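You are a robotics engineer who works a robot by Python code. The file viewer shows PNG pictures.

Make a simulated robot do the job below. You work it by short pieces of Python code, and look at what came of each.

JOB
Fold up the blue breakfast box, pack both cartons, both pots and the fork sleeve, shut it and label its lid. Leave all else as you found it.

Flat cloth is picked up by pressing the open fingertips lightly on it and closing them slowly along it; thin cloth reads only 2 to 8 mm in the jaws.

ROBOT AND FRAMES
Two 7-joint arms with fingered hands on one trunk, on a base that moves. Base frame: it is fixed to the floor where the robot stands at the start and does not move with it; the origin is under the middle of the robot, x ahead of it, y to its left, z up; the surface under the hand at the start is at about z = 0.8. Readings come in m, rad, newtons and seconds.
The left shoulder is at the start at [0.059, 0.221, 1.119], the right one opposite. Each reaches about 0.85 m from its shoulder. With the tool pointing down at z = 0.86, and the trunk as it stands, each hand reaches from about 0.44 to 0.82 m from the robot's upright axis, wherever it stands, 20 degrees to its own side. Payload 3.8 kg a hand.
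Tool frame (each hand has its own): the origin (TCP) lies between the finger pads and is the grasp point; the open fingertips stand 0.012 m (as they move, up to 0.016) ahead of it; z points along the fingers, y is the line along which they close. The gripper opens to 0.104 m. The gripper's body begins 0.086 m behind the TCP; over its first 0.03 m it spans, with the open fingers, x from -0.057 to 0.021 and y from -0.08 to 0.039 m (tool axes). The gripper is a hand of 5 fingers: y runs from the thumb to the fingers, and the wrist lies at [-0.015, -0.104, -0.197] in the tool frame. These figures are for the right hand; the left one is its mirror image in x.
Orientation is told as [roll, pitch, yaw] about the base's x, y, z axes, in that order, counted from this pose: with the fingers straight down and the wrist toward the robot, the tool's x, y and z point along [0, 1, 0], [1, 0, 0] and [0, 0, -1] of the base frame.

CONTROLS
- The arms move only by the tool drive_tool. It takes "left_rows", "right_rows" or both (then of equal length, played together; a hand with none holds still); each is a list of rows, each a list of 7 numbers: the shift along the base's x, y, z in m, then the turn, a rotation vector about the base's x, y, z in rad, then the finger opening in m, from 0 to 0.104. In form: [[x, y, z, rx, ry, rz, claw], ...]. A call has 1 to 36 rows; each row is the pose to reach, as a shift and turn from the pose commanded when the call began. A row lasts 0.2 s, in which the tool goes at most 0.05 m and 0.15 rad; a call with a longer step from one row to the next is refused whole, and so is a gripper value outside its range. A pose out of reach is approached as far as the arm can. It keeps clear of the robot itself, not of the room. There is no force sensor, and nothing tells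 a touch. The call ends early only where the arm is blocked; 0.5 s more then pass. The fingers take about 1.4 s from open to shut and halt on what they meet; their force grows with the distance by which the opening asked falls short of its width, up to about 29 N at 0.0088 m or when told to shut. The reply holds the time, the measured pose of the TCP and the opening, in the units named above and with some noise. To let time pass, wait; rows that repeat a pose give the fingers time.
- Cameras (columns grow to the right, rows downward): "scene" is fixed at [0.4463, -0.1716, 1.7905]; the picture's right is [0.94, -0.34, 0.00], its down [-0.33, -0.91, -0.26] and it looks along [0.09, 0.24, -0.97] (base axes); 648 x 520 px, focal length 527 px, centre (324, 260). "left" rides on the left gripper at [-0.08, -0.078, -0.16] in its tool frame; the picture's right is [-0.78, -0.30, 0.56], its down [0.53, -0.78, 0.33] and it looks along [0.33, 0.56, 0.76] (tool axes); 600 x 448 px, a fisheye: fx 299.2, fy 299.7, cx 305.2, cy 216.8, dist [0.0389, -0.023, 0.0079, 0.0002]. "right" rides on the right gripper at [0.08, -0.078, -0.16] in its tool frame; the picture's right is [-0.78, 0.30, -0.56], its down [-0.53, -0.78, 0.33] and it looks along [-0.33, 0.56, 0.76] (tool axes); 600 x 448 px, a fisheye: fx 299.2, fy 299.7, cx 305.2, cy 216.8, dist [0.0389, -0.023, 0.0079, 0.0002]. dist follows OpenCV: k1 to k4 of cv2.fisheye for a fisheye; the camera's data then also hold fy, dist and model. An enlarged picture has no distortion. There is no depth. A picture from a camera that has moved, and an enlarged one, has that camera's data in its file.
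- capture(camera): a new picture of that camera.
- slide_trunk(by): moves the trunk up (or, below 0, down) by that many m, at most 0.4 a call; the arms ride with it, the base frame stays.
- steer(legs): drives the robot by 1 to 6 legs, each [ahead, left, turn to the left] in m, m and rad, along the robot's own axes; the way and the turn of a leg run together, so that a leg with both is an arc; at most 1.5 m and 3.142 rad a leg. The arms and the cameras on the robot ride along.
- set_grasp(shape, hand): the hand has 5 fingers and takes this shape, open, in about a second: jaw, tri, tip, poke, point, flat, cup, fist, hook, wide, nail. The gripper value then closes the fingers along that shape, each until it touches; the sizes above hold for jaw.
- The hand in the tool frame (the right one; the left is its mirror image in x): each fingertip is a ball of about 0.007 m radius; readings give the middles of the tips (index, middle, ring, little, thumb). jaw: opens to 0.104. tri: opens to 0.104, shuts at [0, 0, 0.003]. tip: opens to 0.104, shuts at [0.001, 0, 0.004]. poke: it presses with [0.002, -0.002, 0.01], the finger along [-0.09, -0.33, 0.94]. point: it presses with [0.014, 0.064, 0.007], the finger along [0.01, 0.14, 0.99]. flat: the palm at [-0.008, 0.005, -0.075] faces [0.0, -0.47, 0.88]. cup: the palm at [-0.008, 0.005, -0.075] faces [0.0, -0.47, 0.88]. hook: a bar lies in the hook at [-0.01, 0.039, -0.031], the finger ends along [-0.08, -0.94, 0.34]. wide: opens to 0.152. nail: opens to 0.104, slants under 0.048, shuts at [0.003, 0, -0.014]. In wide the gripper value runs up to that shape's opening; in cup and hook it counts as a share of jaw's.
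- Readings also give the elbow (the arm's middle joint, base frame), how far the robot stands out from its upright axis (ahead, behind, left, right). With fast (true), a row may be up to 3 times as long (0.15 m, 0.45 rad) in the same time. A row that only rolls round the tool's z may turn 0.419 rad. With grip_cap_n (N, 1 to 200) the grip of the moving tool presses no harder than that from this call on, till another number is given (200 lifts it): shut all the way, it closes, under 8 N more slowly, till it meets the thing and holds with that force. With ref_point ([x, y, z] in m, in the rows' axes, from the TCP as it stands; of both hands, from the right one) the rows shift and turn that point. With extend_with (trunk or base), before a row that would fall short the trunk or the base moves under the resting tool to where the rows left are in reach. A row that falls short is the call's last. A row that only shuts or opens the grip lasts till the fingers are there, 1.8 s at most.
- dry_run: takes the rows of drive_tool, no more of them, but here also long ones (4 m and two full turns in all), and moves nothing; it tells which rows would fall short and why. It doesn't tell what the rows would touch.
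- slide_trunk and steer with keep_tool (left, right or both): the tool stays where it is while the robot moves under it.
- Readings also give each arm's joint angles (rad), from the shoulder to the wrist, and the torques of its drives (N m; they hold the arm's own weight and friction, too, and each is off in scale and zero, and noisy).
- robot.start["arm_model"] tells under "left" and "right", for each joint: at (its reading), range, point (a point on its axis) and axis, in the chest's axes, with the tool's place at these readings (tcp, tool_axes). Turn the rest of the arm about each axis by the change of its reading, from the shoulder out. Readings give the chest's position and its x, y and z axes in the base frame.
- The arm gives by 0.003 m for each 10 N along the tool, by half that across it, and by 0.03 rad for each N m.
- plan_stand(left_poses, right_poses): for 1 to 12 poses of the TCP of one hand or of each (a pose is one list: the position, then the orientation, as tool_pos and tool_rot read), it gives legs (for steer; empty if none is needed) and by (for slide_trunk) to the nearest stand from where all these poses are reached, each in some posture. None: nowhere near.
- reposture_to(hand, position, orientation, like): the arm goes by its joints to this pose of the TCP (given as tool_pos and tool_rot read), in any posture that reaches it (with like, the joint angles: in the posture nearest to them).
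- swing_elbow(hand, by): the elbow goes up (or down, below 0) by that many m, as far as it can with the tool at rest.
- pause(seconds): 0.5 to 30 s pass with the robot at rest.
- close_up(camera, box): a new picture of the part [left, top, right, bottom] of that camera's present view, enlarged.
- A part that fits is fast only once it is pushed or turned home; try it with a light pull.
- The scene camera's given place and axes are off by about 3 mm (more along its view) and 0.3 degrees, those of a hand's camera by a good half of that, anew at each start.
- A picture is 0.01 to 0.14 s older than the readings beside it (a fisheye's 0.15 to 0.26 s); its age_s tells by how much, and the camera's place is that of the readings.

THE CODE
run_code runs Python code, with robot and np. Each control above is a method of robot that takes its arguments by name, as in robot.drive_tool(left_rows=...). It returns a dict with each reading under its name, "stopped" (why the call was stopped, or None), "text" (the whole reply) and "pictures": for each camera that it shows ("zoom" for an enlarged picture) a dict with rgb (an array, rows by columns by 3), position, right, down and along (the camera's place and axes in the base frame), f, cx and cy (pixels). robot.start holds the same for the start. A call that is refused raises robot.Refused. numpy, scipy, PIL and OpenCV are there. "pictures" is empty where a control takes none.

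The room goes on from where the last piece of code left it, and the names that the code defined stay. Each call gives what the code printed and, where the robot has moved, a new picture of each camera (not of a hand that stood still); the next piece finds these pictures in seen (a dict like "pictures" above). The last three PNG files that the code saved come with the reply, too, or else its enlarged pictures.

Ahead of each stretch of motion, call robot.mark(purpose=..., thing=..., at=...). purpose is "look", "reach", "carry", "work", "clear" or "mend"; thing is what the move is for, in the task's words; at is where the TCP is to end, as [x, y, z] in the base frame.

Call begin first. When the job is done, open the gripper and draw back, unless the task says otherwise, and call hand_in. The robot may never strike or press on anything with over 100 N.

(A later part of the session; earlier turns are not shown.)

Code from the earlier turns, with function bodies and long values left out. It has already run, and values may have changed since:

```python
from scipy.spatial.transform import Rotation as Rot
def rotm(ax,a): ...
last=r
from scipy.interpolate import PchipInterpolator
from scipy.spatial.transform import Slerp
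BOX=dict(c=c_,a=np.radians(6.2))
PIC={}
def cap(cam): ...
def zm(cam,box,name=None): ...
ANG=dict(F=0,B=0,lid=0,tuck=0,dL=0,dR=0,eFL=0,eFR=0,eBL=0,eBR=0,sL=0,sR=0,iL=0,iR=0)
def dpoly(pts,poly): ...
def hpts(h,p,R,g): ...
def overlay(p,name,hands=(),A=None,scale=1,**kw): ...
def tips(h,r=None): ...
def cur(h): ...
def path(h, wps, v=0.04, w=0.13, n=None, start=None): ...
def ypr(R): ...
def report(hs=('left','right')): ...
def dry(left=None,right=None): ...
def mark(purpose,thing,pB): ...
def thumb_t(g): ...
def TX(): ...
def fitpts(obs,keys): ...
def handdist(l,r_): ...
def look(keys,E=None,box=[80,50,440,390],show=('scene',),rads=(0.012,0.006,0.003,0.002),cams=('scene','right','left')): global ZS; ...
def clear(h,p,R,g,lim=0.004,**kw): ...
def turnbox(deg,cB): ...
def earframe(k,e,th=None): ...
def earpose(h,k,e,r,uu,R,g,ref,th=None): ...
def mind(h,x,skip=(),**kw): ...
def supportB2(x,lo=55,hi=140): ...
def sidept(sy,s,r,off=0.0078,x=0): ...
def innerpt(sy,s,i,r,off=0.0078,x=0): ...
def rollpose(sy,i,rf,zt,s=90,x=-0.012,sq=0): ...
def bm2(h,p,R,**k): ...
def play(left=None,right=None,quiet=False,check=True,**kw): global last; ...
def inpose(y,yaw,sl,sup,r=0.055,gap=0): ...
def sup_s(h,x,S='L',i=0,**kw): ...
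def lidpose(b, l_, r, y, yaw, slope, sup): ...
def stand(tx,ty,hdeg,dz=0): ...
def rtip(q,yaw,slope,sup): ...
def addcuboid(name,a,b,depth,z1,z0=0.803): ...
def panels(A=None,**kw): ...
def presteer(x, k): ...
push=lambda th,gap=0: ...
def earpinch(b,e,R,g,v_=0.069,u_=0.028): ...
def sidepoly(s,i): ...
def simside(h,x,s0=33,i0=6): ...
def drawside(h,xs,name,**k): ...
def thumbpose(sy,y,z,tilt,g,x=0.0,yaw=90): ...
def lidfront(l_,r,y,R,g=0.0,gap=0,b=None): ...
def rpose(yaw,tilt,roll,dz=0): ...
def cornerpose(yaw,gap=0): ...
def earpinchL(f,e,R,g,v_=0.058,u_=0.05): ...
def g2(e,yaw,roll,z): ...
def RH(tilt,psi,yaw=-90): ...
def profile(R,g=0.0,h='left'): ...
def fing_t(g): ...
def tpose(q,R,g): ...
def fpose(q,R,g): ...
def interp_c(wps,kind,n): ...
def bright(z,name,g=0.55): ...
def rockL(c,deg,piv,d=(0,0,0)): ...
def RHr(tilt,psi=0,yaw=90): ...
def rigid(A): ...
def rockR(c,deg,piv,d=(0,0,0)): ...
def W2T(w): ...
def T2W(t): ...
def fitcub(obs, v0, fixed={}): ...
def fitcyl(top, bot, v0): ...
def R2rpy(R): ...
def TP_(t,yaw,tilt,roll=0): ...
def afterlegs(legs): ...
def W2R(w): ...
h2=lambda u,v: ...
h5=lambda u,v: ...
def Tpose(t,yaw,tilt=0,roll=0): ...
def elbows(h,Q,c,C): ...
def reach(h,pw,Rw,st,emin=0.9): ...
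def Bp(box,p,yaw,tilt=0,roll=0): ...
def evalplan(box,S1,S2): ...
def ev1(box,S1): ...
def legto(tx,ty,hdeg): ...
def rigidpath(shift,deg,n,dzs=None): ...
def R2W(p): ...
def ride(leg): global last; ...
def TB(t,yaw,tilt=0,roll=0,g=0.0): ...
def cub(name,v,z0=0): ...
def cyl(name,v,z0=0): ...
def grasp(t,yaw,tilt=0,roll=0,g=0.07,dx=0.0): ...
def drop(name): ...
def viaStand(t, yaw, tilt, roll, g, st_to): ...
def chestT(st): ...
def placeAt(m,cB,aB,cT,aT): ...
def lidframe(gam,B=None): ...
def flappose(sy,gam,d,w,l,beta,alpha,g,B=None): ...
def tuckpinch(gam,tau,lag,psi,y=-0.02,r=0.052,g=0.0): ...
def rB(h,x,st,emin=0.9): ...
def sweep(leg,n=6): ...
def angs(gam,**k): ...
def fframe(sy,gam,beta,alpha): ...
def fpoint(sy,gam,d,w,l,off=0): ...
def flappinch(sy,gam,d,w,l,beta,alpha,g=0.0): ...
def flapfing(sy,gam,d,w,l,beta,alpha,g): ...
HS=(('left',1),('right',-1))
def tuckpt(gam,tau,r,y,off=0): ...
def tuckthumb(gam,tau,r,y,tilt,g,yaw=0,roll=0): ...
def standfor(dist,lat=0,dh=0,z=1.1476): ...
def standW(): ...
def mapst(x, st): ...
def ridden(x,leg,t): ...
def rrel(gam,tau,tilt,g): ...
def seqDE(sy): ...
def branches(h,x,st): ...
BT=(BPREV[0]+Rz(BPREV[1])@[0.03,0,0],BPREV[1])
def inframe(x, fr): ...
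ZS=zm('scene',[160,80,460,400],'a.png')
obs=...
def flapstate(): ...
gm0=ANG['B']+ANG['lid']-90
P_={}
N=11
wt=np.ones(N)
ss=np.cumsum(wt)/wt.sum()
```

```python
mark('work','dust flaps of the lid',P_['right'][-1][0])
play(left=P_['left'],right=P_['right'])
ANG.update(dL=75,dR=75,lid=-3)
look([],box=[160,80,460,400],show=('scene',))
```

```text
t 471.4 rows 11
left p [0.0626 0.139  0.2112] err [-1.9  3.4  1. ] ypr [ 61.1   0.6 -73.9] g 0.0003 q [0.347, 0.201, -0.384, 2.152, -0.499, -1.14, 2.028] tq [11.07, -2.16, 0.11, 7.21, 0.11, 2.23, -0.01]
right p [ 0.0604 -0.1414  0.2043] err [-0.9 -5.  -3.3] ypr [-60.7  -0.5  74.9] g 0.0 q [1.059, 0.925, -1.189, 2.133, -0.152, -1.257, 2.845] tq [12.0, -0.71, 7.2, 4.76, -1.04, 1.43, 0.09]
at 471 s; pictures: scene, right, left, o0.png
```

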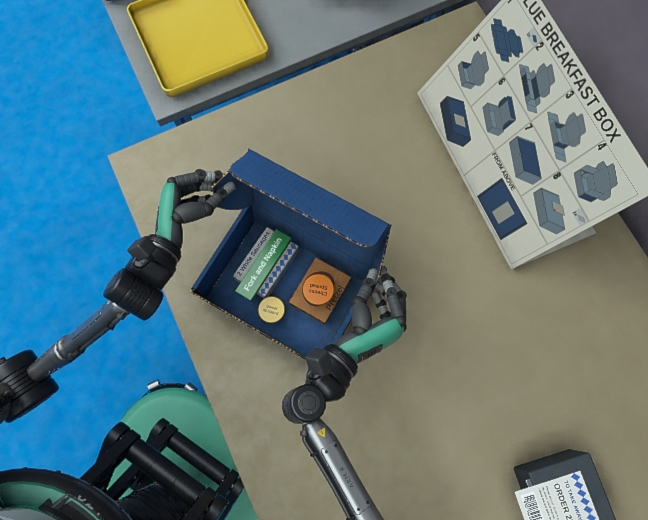

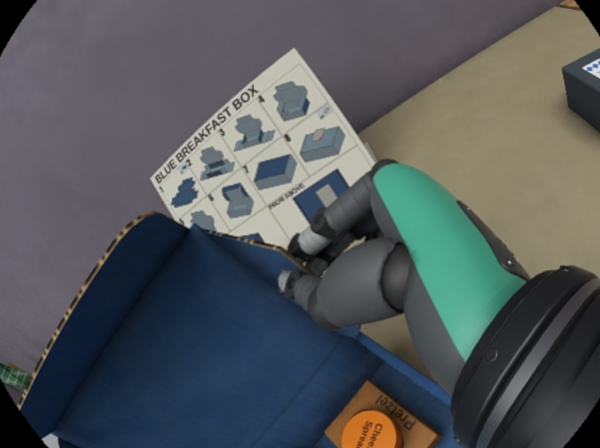

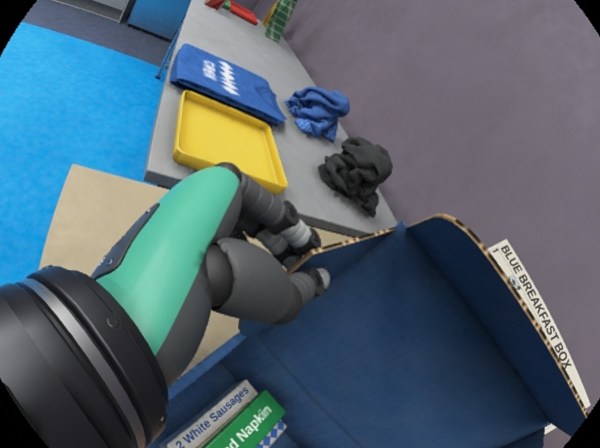

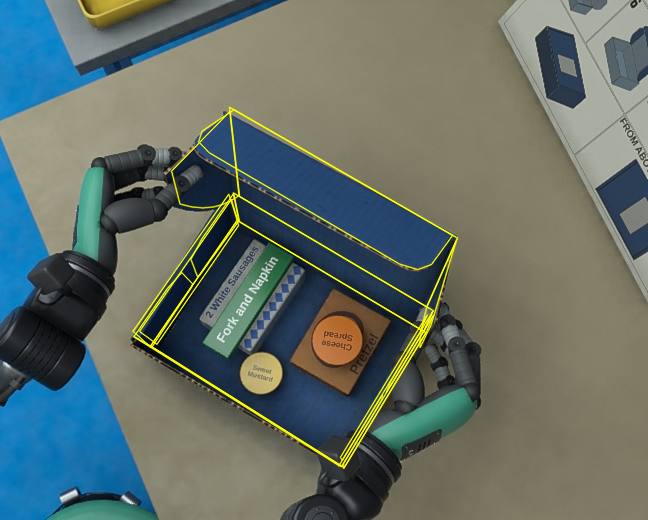

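```python
look(['x','y','a','lid','tuck','dL','dR'],box=[160,80,460,400],show=('scene',)); flapstate()
```

```text
{'x': 454.0, 'y': 47.5, 'a': 40.6, 'lid': -2.3, 'tuck': 60.5, 'dL': 70.7, 'dR': 68.7} n 289 med mm 0.47
left [[0.131, 0.019, 0.033], [0.115, 0.021, 0.037], [0.098, 0.024, 0.045], [0.087, 0.03, 0.057], [0.125, 0.01, 0.043]] l,w,d 0.124 0.0417 69.1
right [[0.123, 0.019, 0.045], [0.107, 0.022, 0.048], [0.091, 0.025, 0.056], [0.077, 0.029, 0.068], [0.118, 0.011, 0.053]] l,w,d 0.117 0.0524 72.1
at 471 s; pictures: o0.png
```

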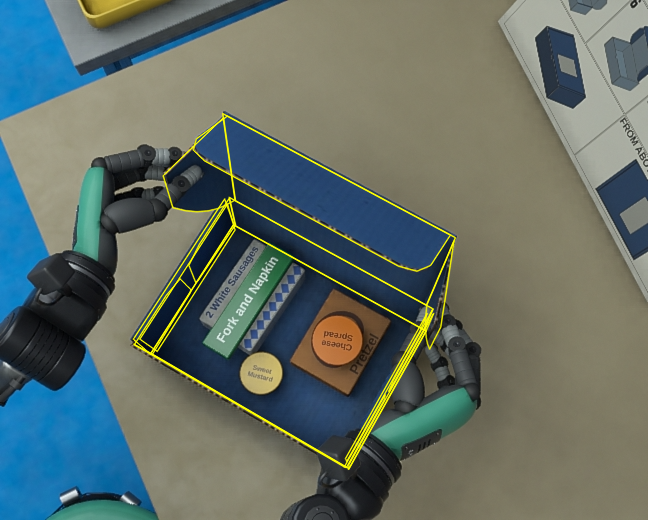

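```python
gm0=ANG['B']+ANG['lid']-90; P_={}; N=12
wt=np.ones(N); wt[0]=wt[-1]=0.5; ss=np.cumsum(wt)/wt.sum(); DD={}
for h,sy in HS:
    d0,w0,l0,b0,d1,b1=((70,0.0395,0.124,-59,115,-52) if sy>0 else (71,0.050,0.117,-62.6,121,-36))
    def f(s):
        d=d0+(d1-d0)*np.interp(s,[0,0.25,1],[0,0.15,1]); b=b0+(b1-b0)*s; w=w0-0.007*np.radians((d+b)-(d0+b0))
        return flapfing(sy,gm0,d,w,l0,b,15,float(np.interp(s,[0,0.1,0.6,1],[0,0.006,0.055,0.06]))),d
    c=cur(h); x0=f(0)[0]; dp=c[0]-x0[0]; dR_=Rot.from_matrix(c[1]@x0[1].T).as_rotvec(); print(h,dp.round(4),np.degrees(dR_).round(1))
    P_[h]=[]; DD[h]=[]
    for s in ss:
        x,d=f(s); R=Rot.from_rotvec(dR_*(1-s)).as_matrix()@x[1]; q=x[0]+x[1]@fing_t(x[2])+dp+[0,-sy*0.001*s,0]
        P_[h].append(fpose(q,R,x[2])); DD[h].append(d)
    k='dL' if sy>0 else 'dR'
    for x,d in list(zip(P_[h],DD[h]))[1::2]:
        x2=(x[0]-dp,x[1],x[2]); print(round(d),round(x[2],3),x[0].round(3),clear(h,*x2,lim=0.012,**{k:d}), [ (n,round(float(v),3)) for n,v in [(lambda Nn,Q,rr:('th',min((dpoly(Q,panels(**{k:d})[k])-rr)[[i for i,n in enumerate(Nn) if n.startswith('th')]])))(*hpts(h,*x2))]])
print(handdist(P_['left'][-1],P_['right'][-1]))
dry(P_['left'],P_['right'])
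```

```text
left [ 0.0021 -0.0033 -0.0012] [ 0.3 -5.9 -0.3]
74 0.01 [0.068 0.129 0.21 ] ['dL/idx -2'] [('th', 0.006)]
80 0.027 [0.062 0.117 0.21 ] ['dL/idx -2'] [('th', 0.018)]
90 0.045 [0.056 0.104 0.211] ['dL/idx -2'] [('th', 0.028)]
99 0.056 [0.053 0.094 0.211] ['dL/idx -3'] [('th', 0.032)]
108 0.058 [0.053 0.088 0.212] ['dL/idx -3'] [('th', 0.03)]
115 0.06 [0.054 0.084 0.212] ['dL/idx -3'] [('th', 0.029)]
right [0.0005 0.005  0.0021] [ 0.4 -5.9  0.9]
75 0.01 [ 0.056 -0.129  0.207] ['dR/idx -2'] [('th', 0.006)]
82 0.027 [ 0.049 -0.116  0.208] ['dR/idx -2'] [('th', 0.018)]
93 0.045 [ 0.042 -0.102  0.208] ['dR/idx -3'] [('th', 0.03)]
103 0.056 [ 0.038 -0.092  0.209] ['dR/idx -3'] [('th', 0.035)]
113 0.058 [ 0.039 -0.087  0.209] ['dR/idx -3'] [('th', 0.033)]
121 0.06 [ 0.04  -0.083  0.21 ] ['dR/idx -3'] [('th', 0.034)]
(np.float64(0.097), 'th', 'th')
12 every row is in reach
left fingertips at the last pose, as now bent (base frame): [[0.446, 0.15, 1.021], [0.439, 0.148, 1.006], [0.428, 0.145, 0.992], [0.413, 0.14, 0.983], [0.442, 0.137, 1.017]]
right fingertips at the last pose, as now bent (base frame): [[0.541, 0.017, 1.015], [0.54, 0.009, 1.0], [0.538, -0.001, 0.986], [0.536, -0.016, 0.975], [0.529, 0.012, 1.013]]
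at 471 s; pictures: scene
```

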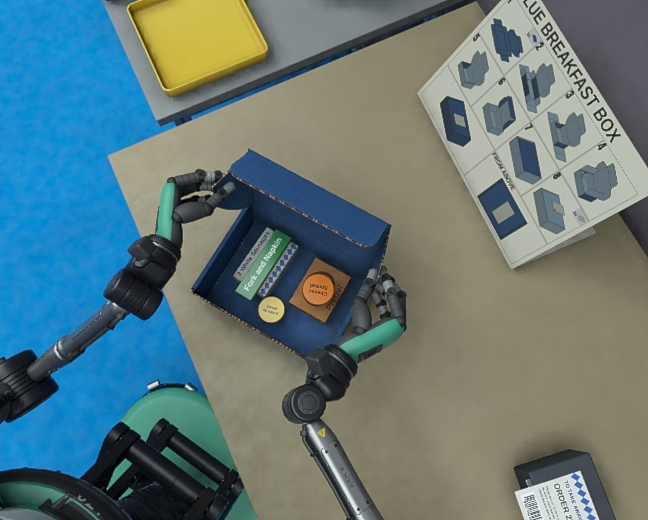

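```python
mark('work','dust flaps of the lid',P_['right'][-1][0])
play(left=P_['left'],right=P_['right'])
ANG.update(dL=112,dR=118)
look([],box=[160,80,460,400],show=('scene','left','right'))
```

```text
t 474.3 rows 12
left p [0.0501 0.0838 0.2132] err [-3.9 -0.2  1.1] ypr [ 52.2  -3.7 -69.8] g 0.0611 q [0.436, 0.204, -0.485, 2.169, -0.358, -1.278, 1.995] tq [9.09, -2.23, 1.24, 5.87, 0.01, 1.24, -0.22]
right p [ 0.0382 -0.0846  0.2086] err [-1.7 -1.5 -1.2] ypr [-36.9  -4.9  71.5] g 0.0606 q [1.077, 1.042, -1.126, 2.145, 0.215, -0.763, 2.567] tq [11.74, 2.25, 7.54, 3.24, -0.55, 1.05, -0.01]
at 475 s; pictures: scene, right, left, o0.png, o1.png, o2.png
```

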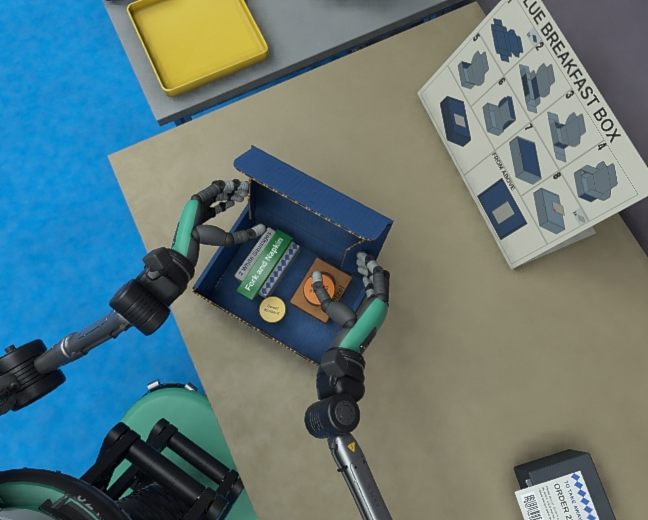

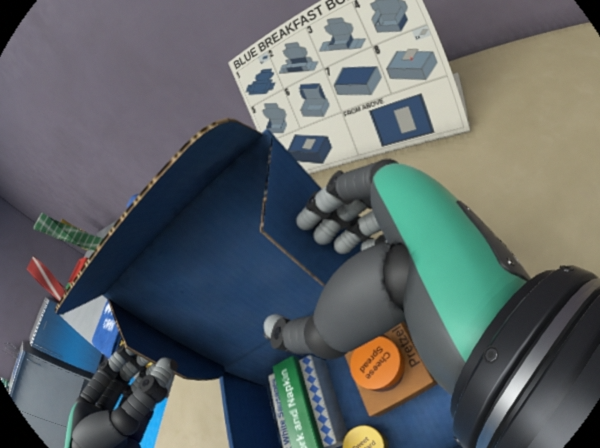

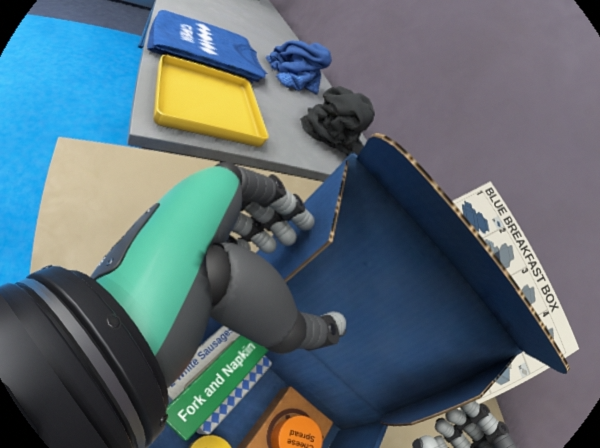

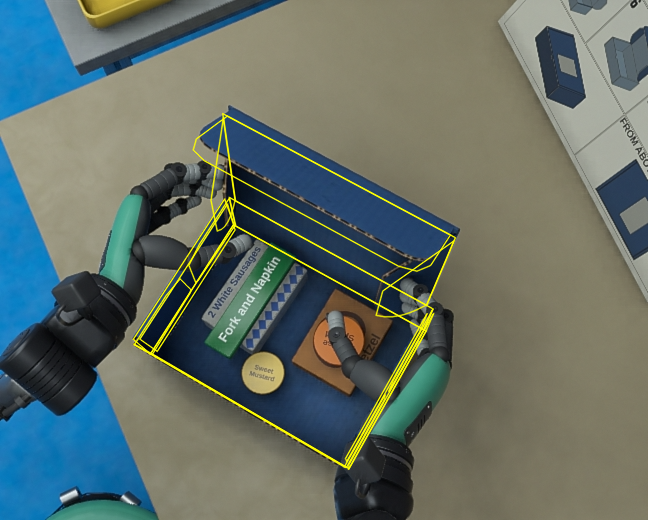

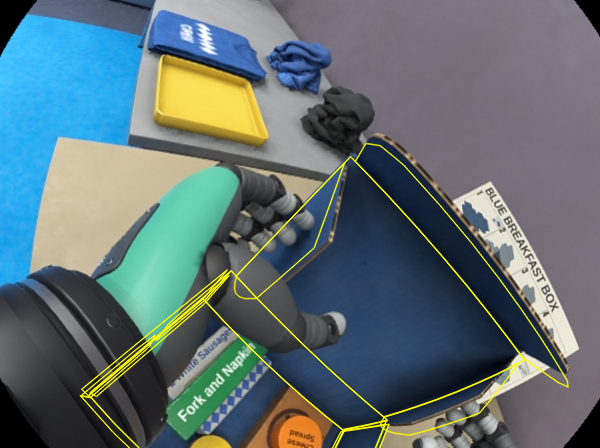

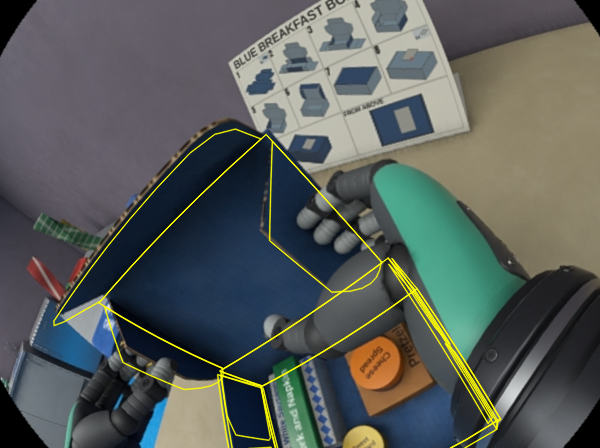

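```python
ANG.update(dL=120,dR=120,lid=-5.5)
look(['x','y','a','lid','tuck','dL','dR'],box=[160,80,460,400],show=('scene',)); flapstate()
for h,sy in HS:
  for be in (10,18,25):
    for g in (0.04,0.05):
        x=flappose(sy,-5,98,0.04,0.118,be,15,g); o,el,en=lidframe(-5); q=x[0]+x[1]@fing_t(g)-o
        if h=='left': print(be,g,'finger lat,l,n',round(q[1]*sy-0.122,3),(q@el).round(3),(q@en).round(3),clear(h,*x,lim=0.006,**angs(-5,dL=98,dR=98)))
```

```text
{'x': 456.4, 'y': 46.8, 'a': 40.7, 'lid': -5.3, 'tuck': 62.3, 'dL': 115.8, 'dR': 122.4} n 344 med mm 0.47
left [[0.128, -0.007, 0.04], [0.111, -0.007, 0.046], [0.096, -0.003, 0.05], [0.083, 0.009, 0.059], [0.119, -0.067, 0.089]] l,w,d 0.119 0.0758 119.4
right [[0.121, -0.019, 0.045], [0.105, -0.017, 0.05], [0.09, -0.012, 0.053], [0.078, 0.003, 0.06], [0.112, -0.064, 0.108]] l,w,d 0.113 0.0878 117.7
10 0.04 finger lat,l,n -0.008 0.118 -0.013 ['lid/idx 4', 'dL/th -1']
10 0.05 finger lat,l,n -0.01 0.118 -0.023 ['dL/th -1']
18 0.04 finger lat,l,n -0.016 0.118 -0.011 ['lid/idx 2', 'dL/th -1']
18 0.05 finger lat,l,n -0.019 0.118 -0.021 ['dL/th -1']
25 0.04 finger lat,l,n -0.022 0.118 -0.009 ['lid/idx -1', 'dL/th -1']
25 0.05 finger lat,l,n -0.026 0.118 -0.018 ['dL/th -1']
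at 475 s; pictures: o0.png
```

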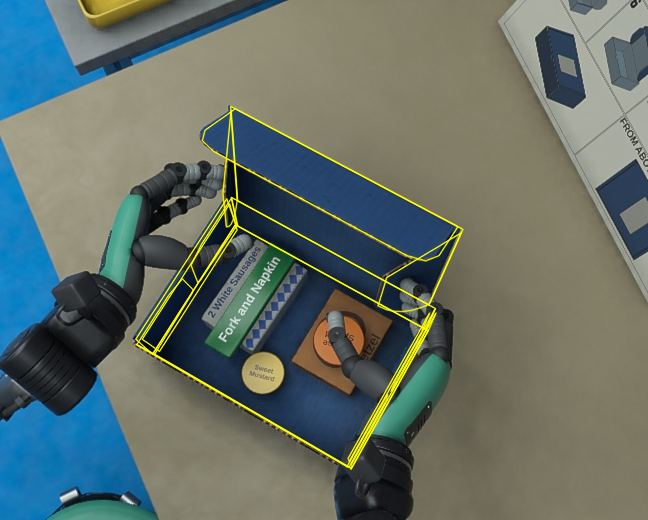

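```python
gm=ANG['B']+ANG['lid']-90; print(gm)
def thumbat(sy,gam,lat,n,l,beta,alpha,g):
    o,el,en=lidframe(gam); R=fframe(sy,gam,beta,alpha); return (o+[0,sy*(0.122+lat),0]+el*l+n*en-R@thumb_t(g),R,g)
P_={}
for h,sy in HS:
    w0,l0,b0=((0.041,0.122,-52) if sy>0 else (0.048,0.116,-37))
    W=[flapfing(sy,-7,90,w0+0.001,l0,b0+10,15,0.06)+(0.012,),flapfing(sy,-5,60,w0+0.002,l0,b0*0.5,15,0.06)+(0.015,),
       thumbat(sy,-4,0.05,0.092,0.118,-8,15,0.058),thumbat(sy,-4,0.068,0.06,0.118,4,15,0.054),thumbat(sy,-4,0.052,0.022,0.118,12,15,0.05)]
    P_[h]=path(h,W,v=0.022,w=0.12,n=14)
    print(len(P_[h]),[mind(h,x,**angs(-4,dL=58,dR=58)) for x in P_[h][3:]])
SE={h:[flappose(sy,-4,80,0.04,0.118,18,15,0.045)]+[flappose(sy,g_,99,0.04,0.118,22,15,0.041) for g_ in (-4,10,25,40,50,58)] for h,sy in HS}
print([clear('left',*x,lim=0.006,**angs(g_,dL=99,dR=99)) for x,g_ in zip(SE['left'][1:],(-4,10,25,40,50,58))])
dry(P_['left']+SE['left'],P_['right']+SE['right'])
```

```text
-9.230163181440389
14 [(-0.008, 'dL/mid'), (-0.009, 'dL/idx'), (-0.001, 'dL/idx'), (0.009, 'dL/idx'), (0.02, 'dL/idx'), (0.022, 'dL/th'), (0.019, 'dL/th'), (0.019, 'dL/th'), (0.023, 'dL/th'), (0.025, 'dL/th'), (0.024, 'dL/th')]
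14 [(-0.009, 'dR/ring'), (-0.008, 'dR/idx'), (-0.009, 'dR/mid'), (-0.0, 'dR/idx'), (0.016, 'dR/idx'), (0.022, 'dR/th'), (0.018, 'dR/th'), (0.019, 'dR/th'), (0.023, 'dR/th'), (0.025, 'dR/th'), (0.024, 'dR/th')]
[['lid/idx 1', 'dL/th -1'], ['lid/idx 1', 'dL/th -1'], ['lid/idx 1', 'dL/th -1'], ['lid/idx 1', 'dL/th -1'], ['lid/idx 1', 'dL/th -1'], ['lid/idx 1', 'dL/th -1']]
21 every row is in reach
left fingertips at the last pose, as now bent (base frame): [[0.395, 0.119, 0.969], [0.403, 0.131, 0.961], [0.409, 0.146, 0.956], [0.411, 0.165, 0.958], [0.351, 0.122, 0.908]]
right fingertips at the last pose, as now bent (base frame): [[0.521, -0.026, 0.965], [0.535, -0.02, 0.958], [0.55, -0.016, 0.953], [0.569, -0.017, 0.954], [0.516, -0.069, 0.904]]
at 475 s; pictures: scene
```

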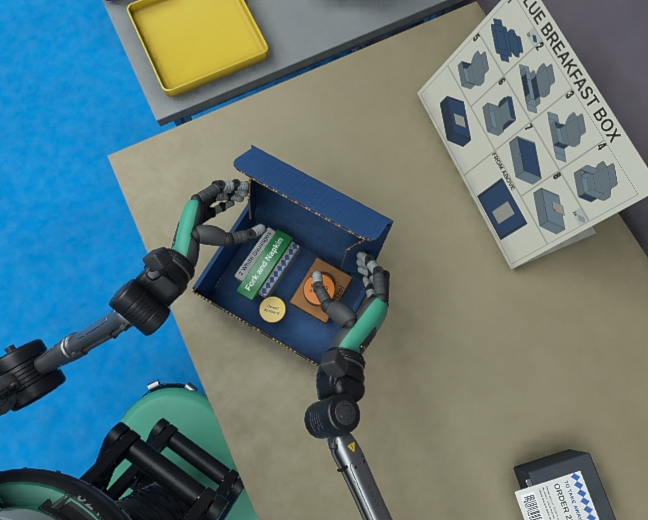

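```python
def tpath(h,wps,T,start=None,ease=True):
    W=[start or cur(h)]+list(wps); T=np.r_[0,T].astype(float); N=int(round(T[-1]))+(1 if ease else 0)
    P=np.array([x[0] for x in W],float); Rs=Rot.from_matrix(np.array([x[1] for x in W])); G=np.array([x[2] for x in W],float)
    wt=np.ones(N)
    if ease: wt[0]=wt[-1]=0.5
    ts=np.minimum(np.cumsum(wt)/wt.sum()*T[-1],T[-1]); pp=PchipInterpolator(T,P)(ts); rr=Slerp(T,Rs)(ts)
    return [(pp[i],rr[i].as_matrix(),float(np.interp(ts[i],T,G))) for i in range(N)]
for h,sy in HS:
    w0,l0,b0=((0.041,0.122,-52) if sy>0 else (0.048,0.116,-37))
    W=[flapfing(sy,-7,90,w0+0.001,l0,b0*0.75,15,0.06),flapfing(sy,-5,60,w0+0.002,l0,b0*0.48,15,0.06),
       thumbat(sy,-4,0.05,0.092,0.118,-8,15,0.058),thumbat(sy,-4,0.068,0.06,0.118,4,15,0.054),thumbat(sy,-4,0.052,0.022,0.118,12,15,0.05)]
    P_[h]=tpath(h,W,[2.5,5,8,10,12])
    print([mind(h,x,**angs(-4,dL=58,dR=58)) for x in P_[h][5:]])
mark('reach','dust flaps and lid',P_['right'][-1][0])
play(left=P_['left'],right=P_['right'])
ANG.update(dL=57,dR=60,lid=0)
look([],box=[160,80,460,400],show=('scene','left','right'))
```

```text
[(0.003, 'dL/idx'), (0.015, 'dL/idx'), (0.023, 'dL/th'), (0.02, 'dL/th'), (0.018, 'dL/th'), (0.022, 'dL/th'), (0.024, 'dL/th'), (0.024, 'dL/th')]
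[(0.002, 'dR/idx'), (0.014, 'dR/idx'), (0.025, 'dR/idx'), (0.02, 'dR/th'), (0.018, 'dR/th'), (0.022, 'dR/th'), (0.024, 'dR/th'), (0.024, 'dR/th')]
t 479.7 rows 13
left p [0.1133 0.1693 0.2009] err [-3.  -0.7  0.6] ypr [-12.5  -3.7 -75.3] g 0.0494 q [0.888, 0.581, -0.326, 1.194, 1.824, -1.126, 0.319] tq [15.09, 4.16, 5.85, 5.64, 0.94, 0.68, -0.14]
right p [ 0.116  -0.1708  0.1965] err [-0.3 -0.8 -3.8] ypr [11.4 -4.  75.9] g 0.0509 q [1.168, 0.482, -0.487, 0.73, 1.957, -1.295, 0.075] tq [17.76, 2.82, 4.34, 5.33, 1.08, 0.11, 0.01]
at 480 s; pictures: scene, right, left, o0.png, o1.png, o2.png
```

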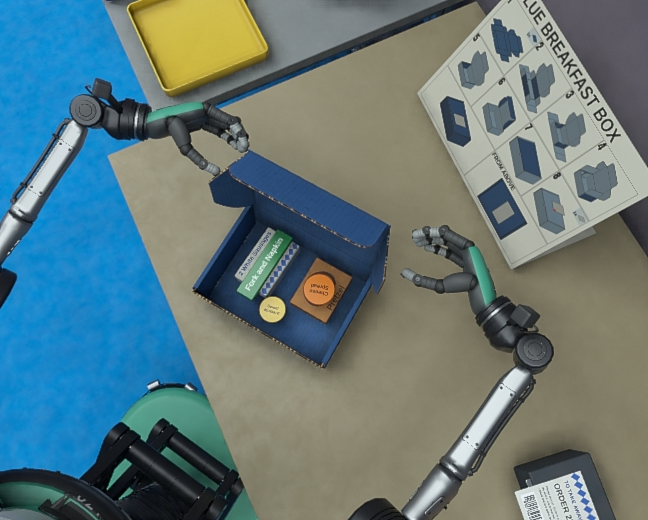

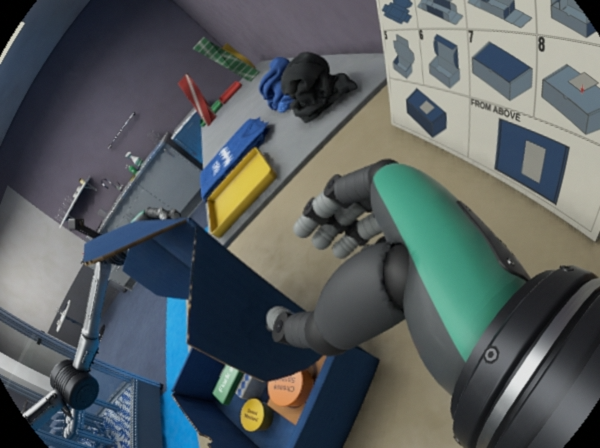

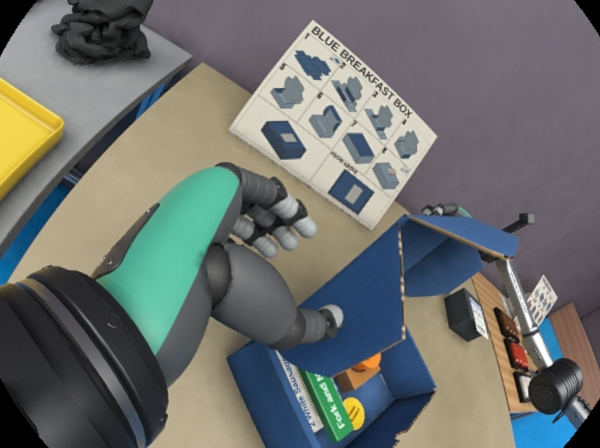

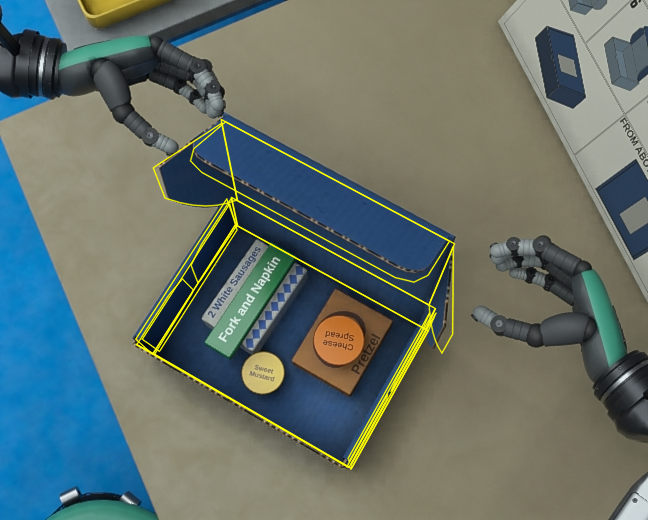

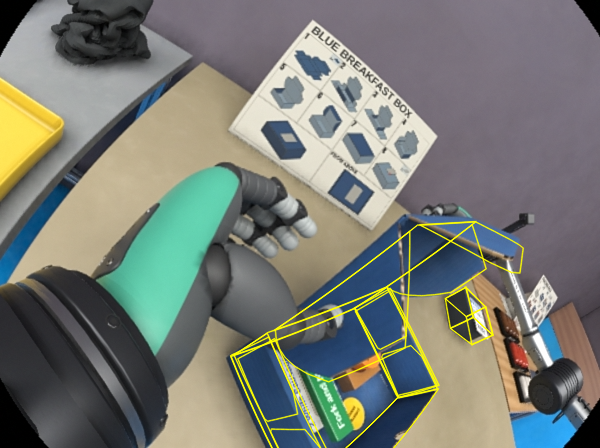

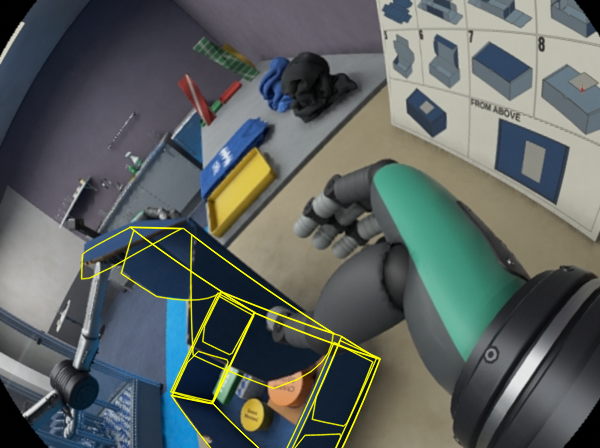

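```python
ANG.update(dL=60,dR=62,lid=-2)
look(['x','y','a','lid','tuck','dL','dR'],box=[160,80,460,400],show=('scene','left','right')); report()
gm=ANG['B']+ANG['lid']-90; print(gm)
```

```text
{'x': 456.6, 'y': 46.7, 'a': 40.6, 'lid': -2.5, 'tuck': 61.5, 'dL': 59.7, 'dR': 67.3} n 515 med mm 0.69
left p [0.113  0.1697 0.2009] err [-3.  -0.7  0.6] ypr [-12.5  -3.7 -75.3] g 0.0494 q [0.888, 0.581, -0.326, 1.194, 1.824, -1.126, 0.319] tq [15.09, 4.16, 5.85, 5.64, 0.94, 0.68, -0.14]
right p [ 0.1161 -0.1704  0.1965] err [-0.3 -0.8 -3.8] ypr [11.5 -4.  75.9] g 0.0509 q [1.168, 0.482, -0.487, 0.73, 1.957, -1.295, 0.075] tq [17.76, 2.82, 4.34, 5.33, 1.08, 0.11, 0.01]
-6.457373332908389
at 480 s; pictures: o0.png, o1.png, o2.png
```

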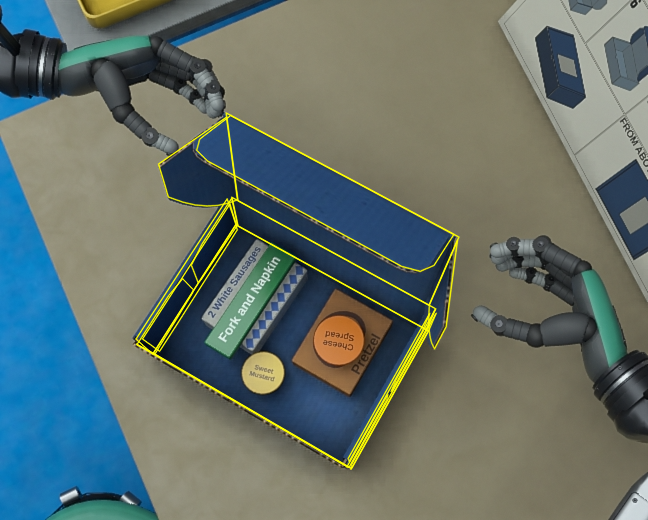

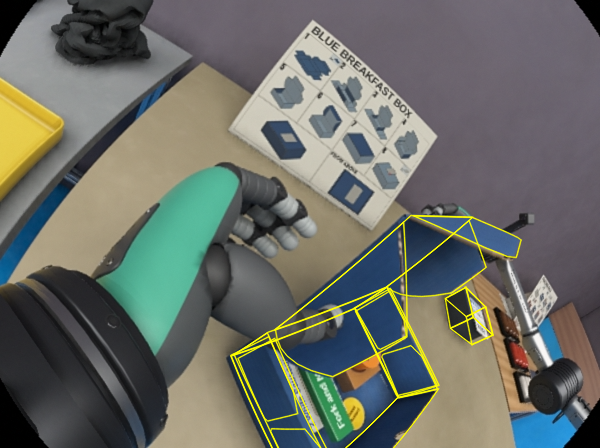

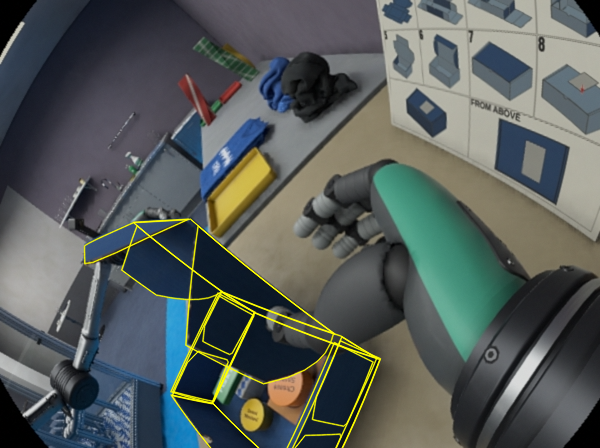

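```python
off={'left':np.array([0.002,0.0,-0.0006]),'right':np.array([0.0,0.001,0.003])}
def oo(h,x): return (x[0]+off[h],)+tuple(x[1:])
for h,sy in HS:
    d0=60 if sy>0 else 66; d1=99 if sy>0 else 104
    W=[flappose(sy,-6.5,d0,0.04,0.118,14,15,0.05),flappose(sy,-6,(d0+d1)/2,0.04,0.118,18,15,0.046),flappose(sy,-4,d1-3,0.04,0.118,21,15,0.042),flappose(sy,4,d1,0.04,0.118,21,15,0.041)]
    P_[h]=tpath(h,[oo(h,x) for x in W],[2.2,4.2,6.2,8])
    print([mind(h,x,skip=('dL','dR')) for x in P_[h][:7]])
mark('work','dust flaps and lid',P_['right'][-1][0])
play(left=P_['left'],right=P_['right'])
ANG.update(dL=99,dR=104,lid=8)
look(['x','y','a','lid','tuck','dL','dR'],box=[160,80,460,400],show=('scene','left','right')); flapstate()
```

```text
[(0.037, 'lid/idx'), (0.029, 'lid/idx'), (0.024, 'lid/idx'), (0.017, 'lid/idx'), (0.01, 'lid/idx'), (0.004, 'lid/idx'), (-0.003, 'lid/idx')]
[(0.035, 'lid/idx'), (0.025, 'lid/idx'), (0.018, 'lid/idx'), (0.012, 'lid/idx'), (0.006, 'lid/idx'), (0.001, 'lid/idx'), (-0.005, 'lid/idx')]
t 482.2 rows 9
left p [0.0763 0.1143 0.1997] err [-1.5 -1.6  0.1] ypr [-21.5   3.8 -72.9] g 0.0398 q [0.845, 0.529, -0.351, 1.293, 1.859, -1.136, 0.182] tq [15.38, 2.07, 5.04, 5.51, 1.17, 0.25, -0.11]
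right p [ 0.0754 -0.1121  0.2005] err [-0.4 -0.7 -2.7] ypr [20.6  3.5 73.9] g 0.0436 q [1.047, 0.487, -0.489, 0.983, 2.009, -1.283, 0.012] tq [16.55, 1.78, 5.23, 6.08, 1.15, 0.39, 0.15]
{'x': 455.7, 'y': 45.5, 'a': 39.9, 'lid': 7.0, 'tuck': 59.9, 'dL': 102.2, 'dR': 106.0} n 479 med mm 0.75
left [[0.124, -0.023, -0.01], [0.106, -0.017, -0.011], [0.092, -0.008, -0.011], [0.08, 0.006, -0.018], [0.117, 0.001, 0.041]] l,w,d 0.116 0.0182 122.1
right [[0.123, -0.027, -0.011], [0.107, -0.022, -0.013], [0.093, -0.015, -0.016], [0.08, -0.001, -0.025], [0.118, -0.003, 0.043]] l,w,d 0.116 0.0208 131.1
at 483 s; pictures: scene, right, left, o0.png, o1.png, o2.png
```

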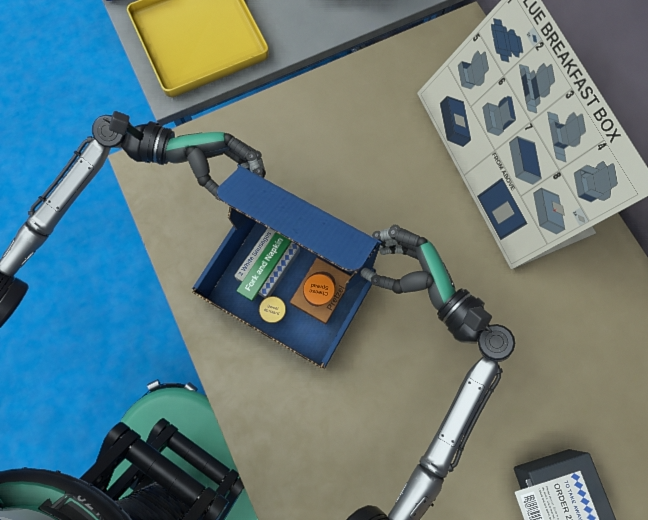

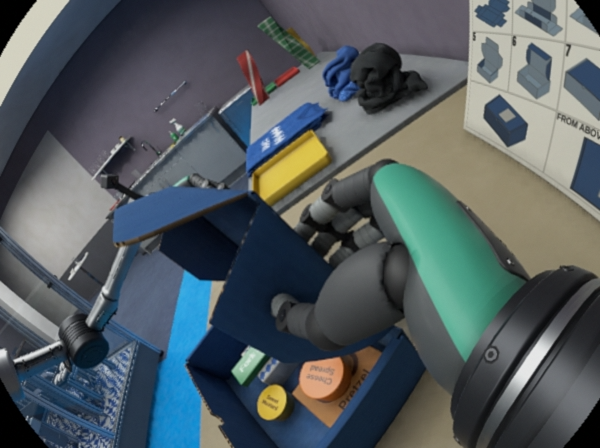

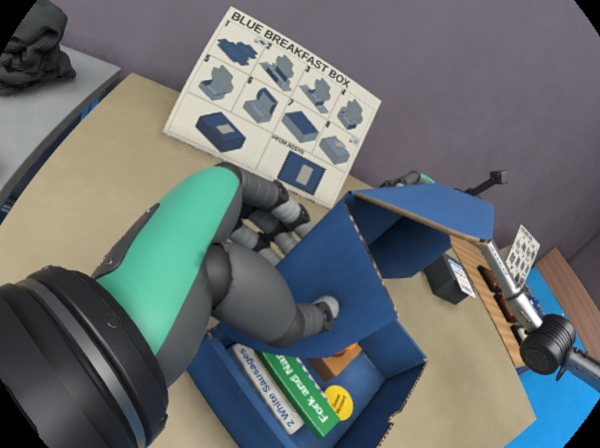

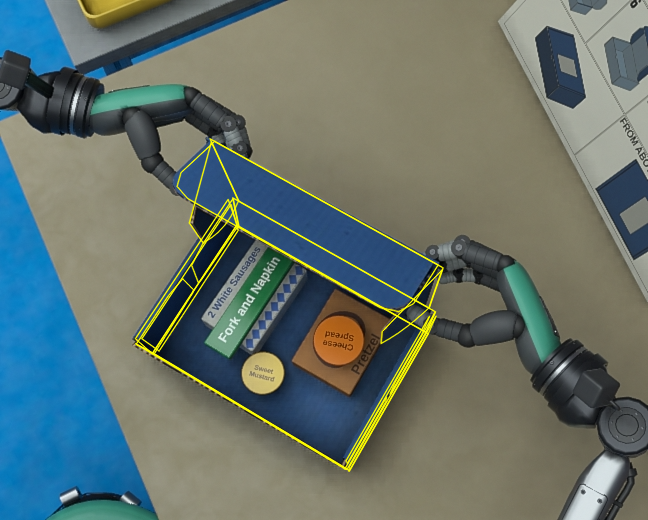

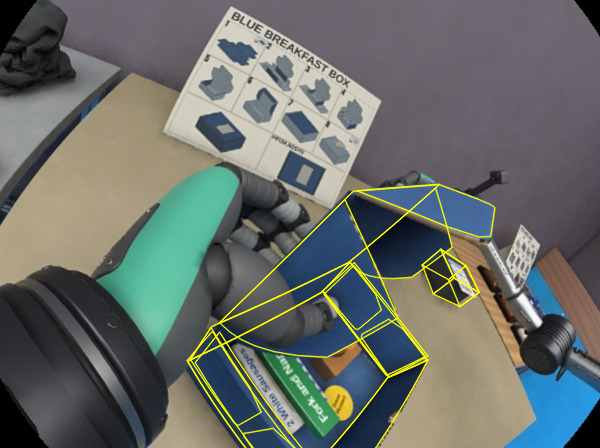

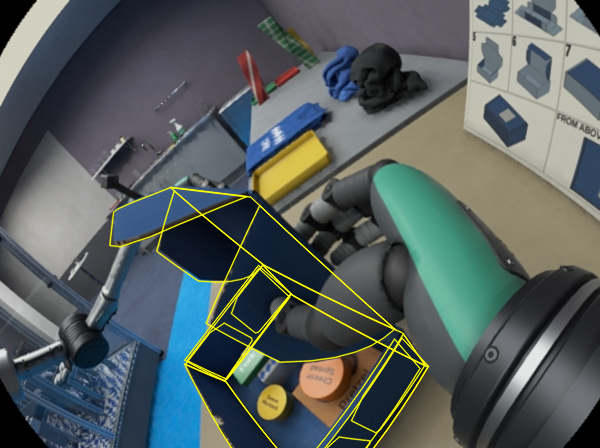

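```python
gm=ANG['B']+ANG['lid']-90
def lidrot(x,deg):
    o=lidframe(0)[0]; Q=rotm([0,1,0],-np.radians(deg)); return (o+Q@(x[0]-o),Q@x[1])+tuple(x[2:])
N=11; wt=np.ones(N); wt[0]=wt[-1]=0.5; ss=np.cumsum(wt)/wt.sum()
for h,sy in HS:
    P_[h]=[lidrot(cur(h),(58-gm)*s) for s in ss]
    print(P_[h][-1][0].round(3),clear(h,*P_[h][-1],lim=0.012,**angs(58)))
mark('work','lid of the box',P_['right'][-1][0])
play(left=P_['left'],right=P_['right'])
ANG.update(angs(58))
look([],box=[160,120,440,400],show=('scene','left','right'))
```

```text
[-0.01   0.117  0.134] ['lid/idx 2', 'dL/th 2']
[-0.012 -0.11   0.137] ['lid/idx 3', 'dR/th -2']
t 485.3 rows 11
left p [-0.0138  0.1167  0.1357] err [-4.1 -0.4  1.6] ypr [-36.6  53.2 -43.6] g 0.0381 q [0.323, 0.372, -0.023, 1.634, 1.99, -1.107, -0.948] tq [10.83, 3.21, 3.09, 5.82, 1.09, 0.27, -0.02]
right p [-0.0145 -0.111   0.1333] err [-2.3 -0.7 -3.4] ypr [36.2 52.9 44.7] g 0.0362 q [0.485, 0.459, -0.138, 1.422, 2.147, -1.223, -1.016] tq [10.15, 3.98, 3.1, 5.59, 0.56, -0.23, 0.0]
at 485 s; pictures: scene, right, left, o0.png, o1.png, o2.png
```

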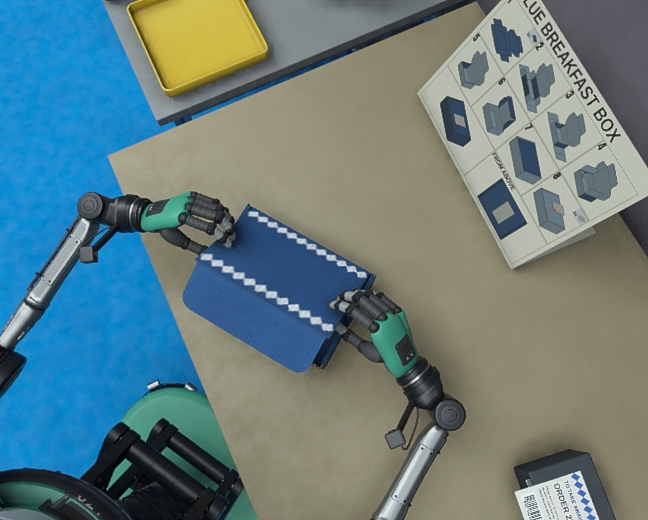

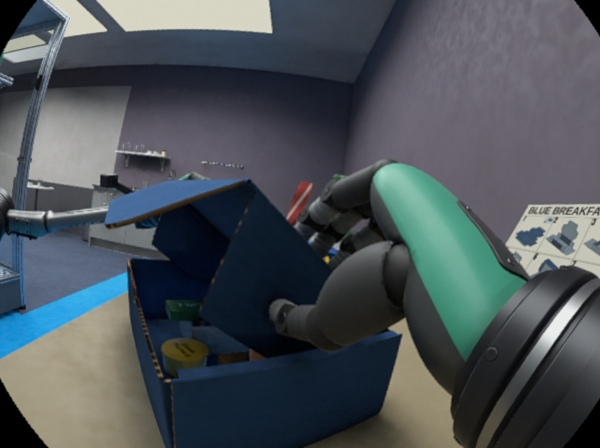

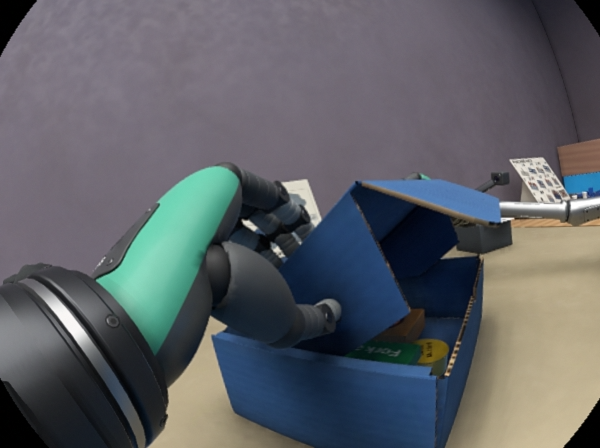

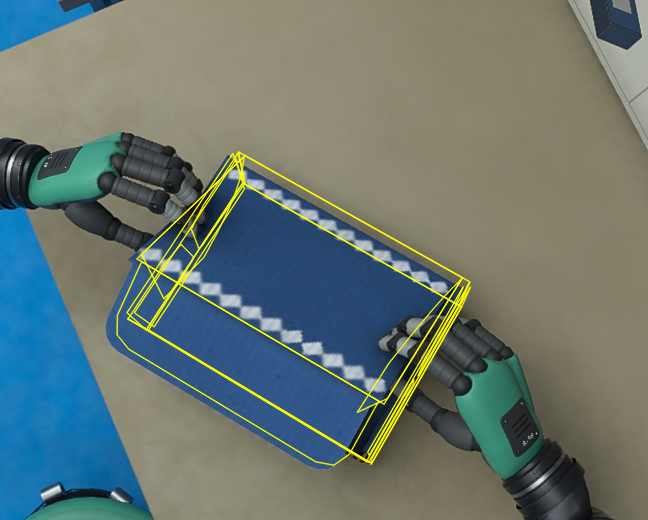

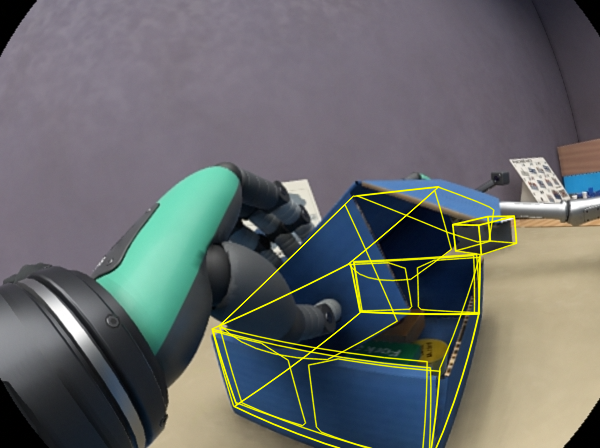

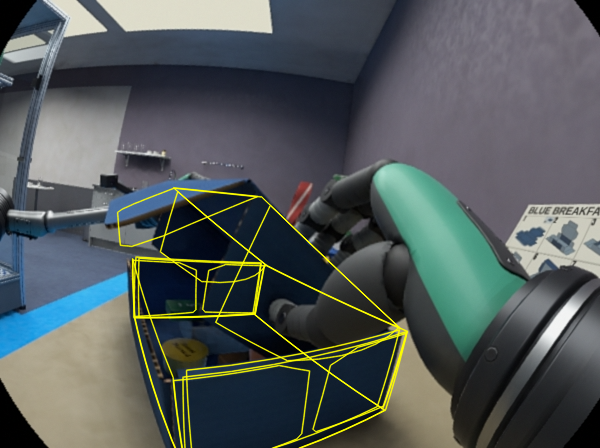

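```python
ANG.update(B=91,lid=54,tuck=58)
PL_,PR_=PIC['left'],PIC['right']
obs=[(PL_,357,182,('lid',2)),(PR_,249,180,('lid',1)),(PL_,212,331,('lid',3)),(PR_,401,335,('lid',0)),(PR_,169,383,('F',1)),(PL_,443,377,('F',2)),(ZS,229,154,('lid',3)),(ZS,462,288,('lid',0)),(ZS,131,260,('lid',2))]
fitpts(obs,['x','y','a','B','lid'])
look(['x','y','a','B','F','lid','tuck','dL','dR'],box=[160,120,440,400],show=('scene','left','right'),rads=(0.006,0.004,0.003,0.002)); flapstate(); print('gamma',ANG['B']+ANG['lid']-90)
```

```text
{'x': np.float64(452.0), 'y': np.float64(46.0), 'a': np.float64(39.9), 'B': np.float64(89.2), 'lid': np.float64(56.9)} res mm [ 2.3  4.   8.8 10.   4.5  3.4 10.7  8.2  1.3]
{'x': 450.3, 'y': 43.9, 'a': 39.7, 'B': 90.8, 'F': 86.8, 'lid': 54.1, 'tuck': 60.7, 'dL': 72.0, 'dR': 104.1} n 342 med mm 0.99
left [[0.119, -0.022, -0.008], [0.102, -0.017, -0.009], [0.087, -0.008, -0.008], [0.076, 0.006, -0.019], [0.11, -0.0, 0.042]] l,w,d 0.11 0.0194 120.8
right [[0.117, -0.024, -0.006], [0.101, -0.018, -0.007], [0.085, -0.01, -0.005], [0.074, 0.005, -0.015], [0.108, -0.001, 0.043]] l,w,d 0.108 0.0211 121.4
gamma 54.871357983807115
at 485 s; pictures: o0.png, o1.png, o2.png
```

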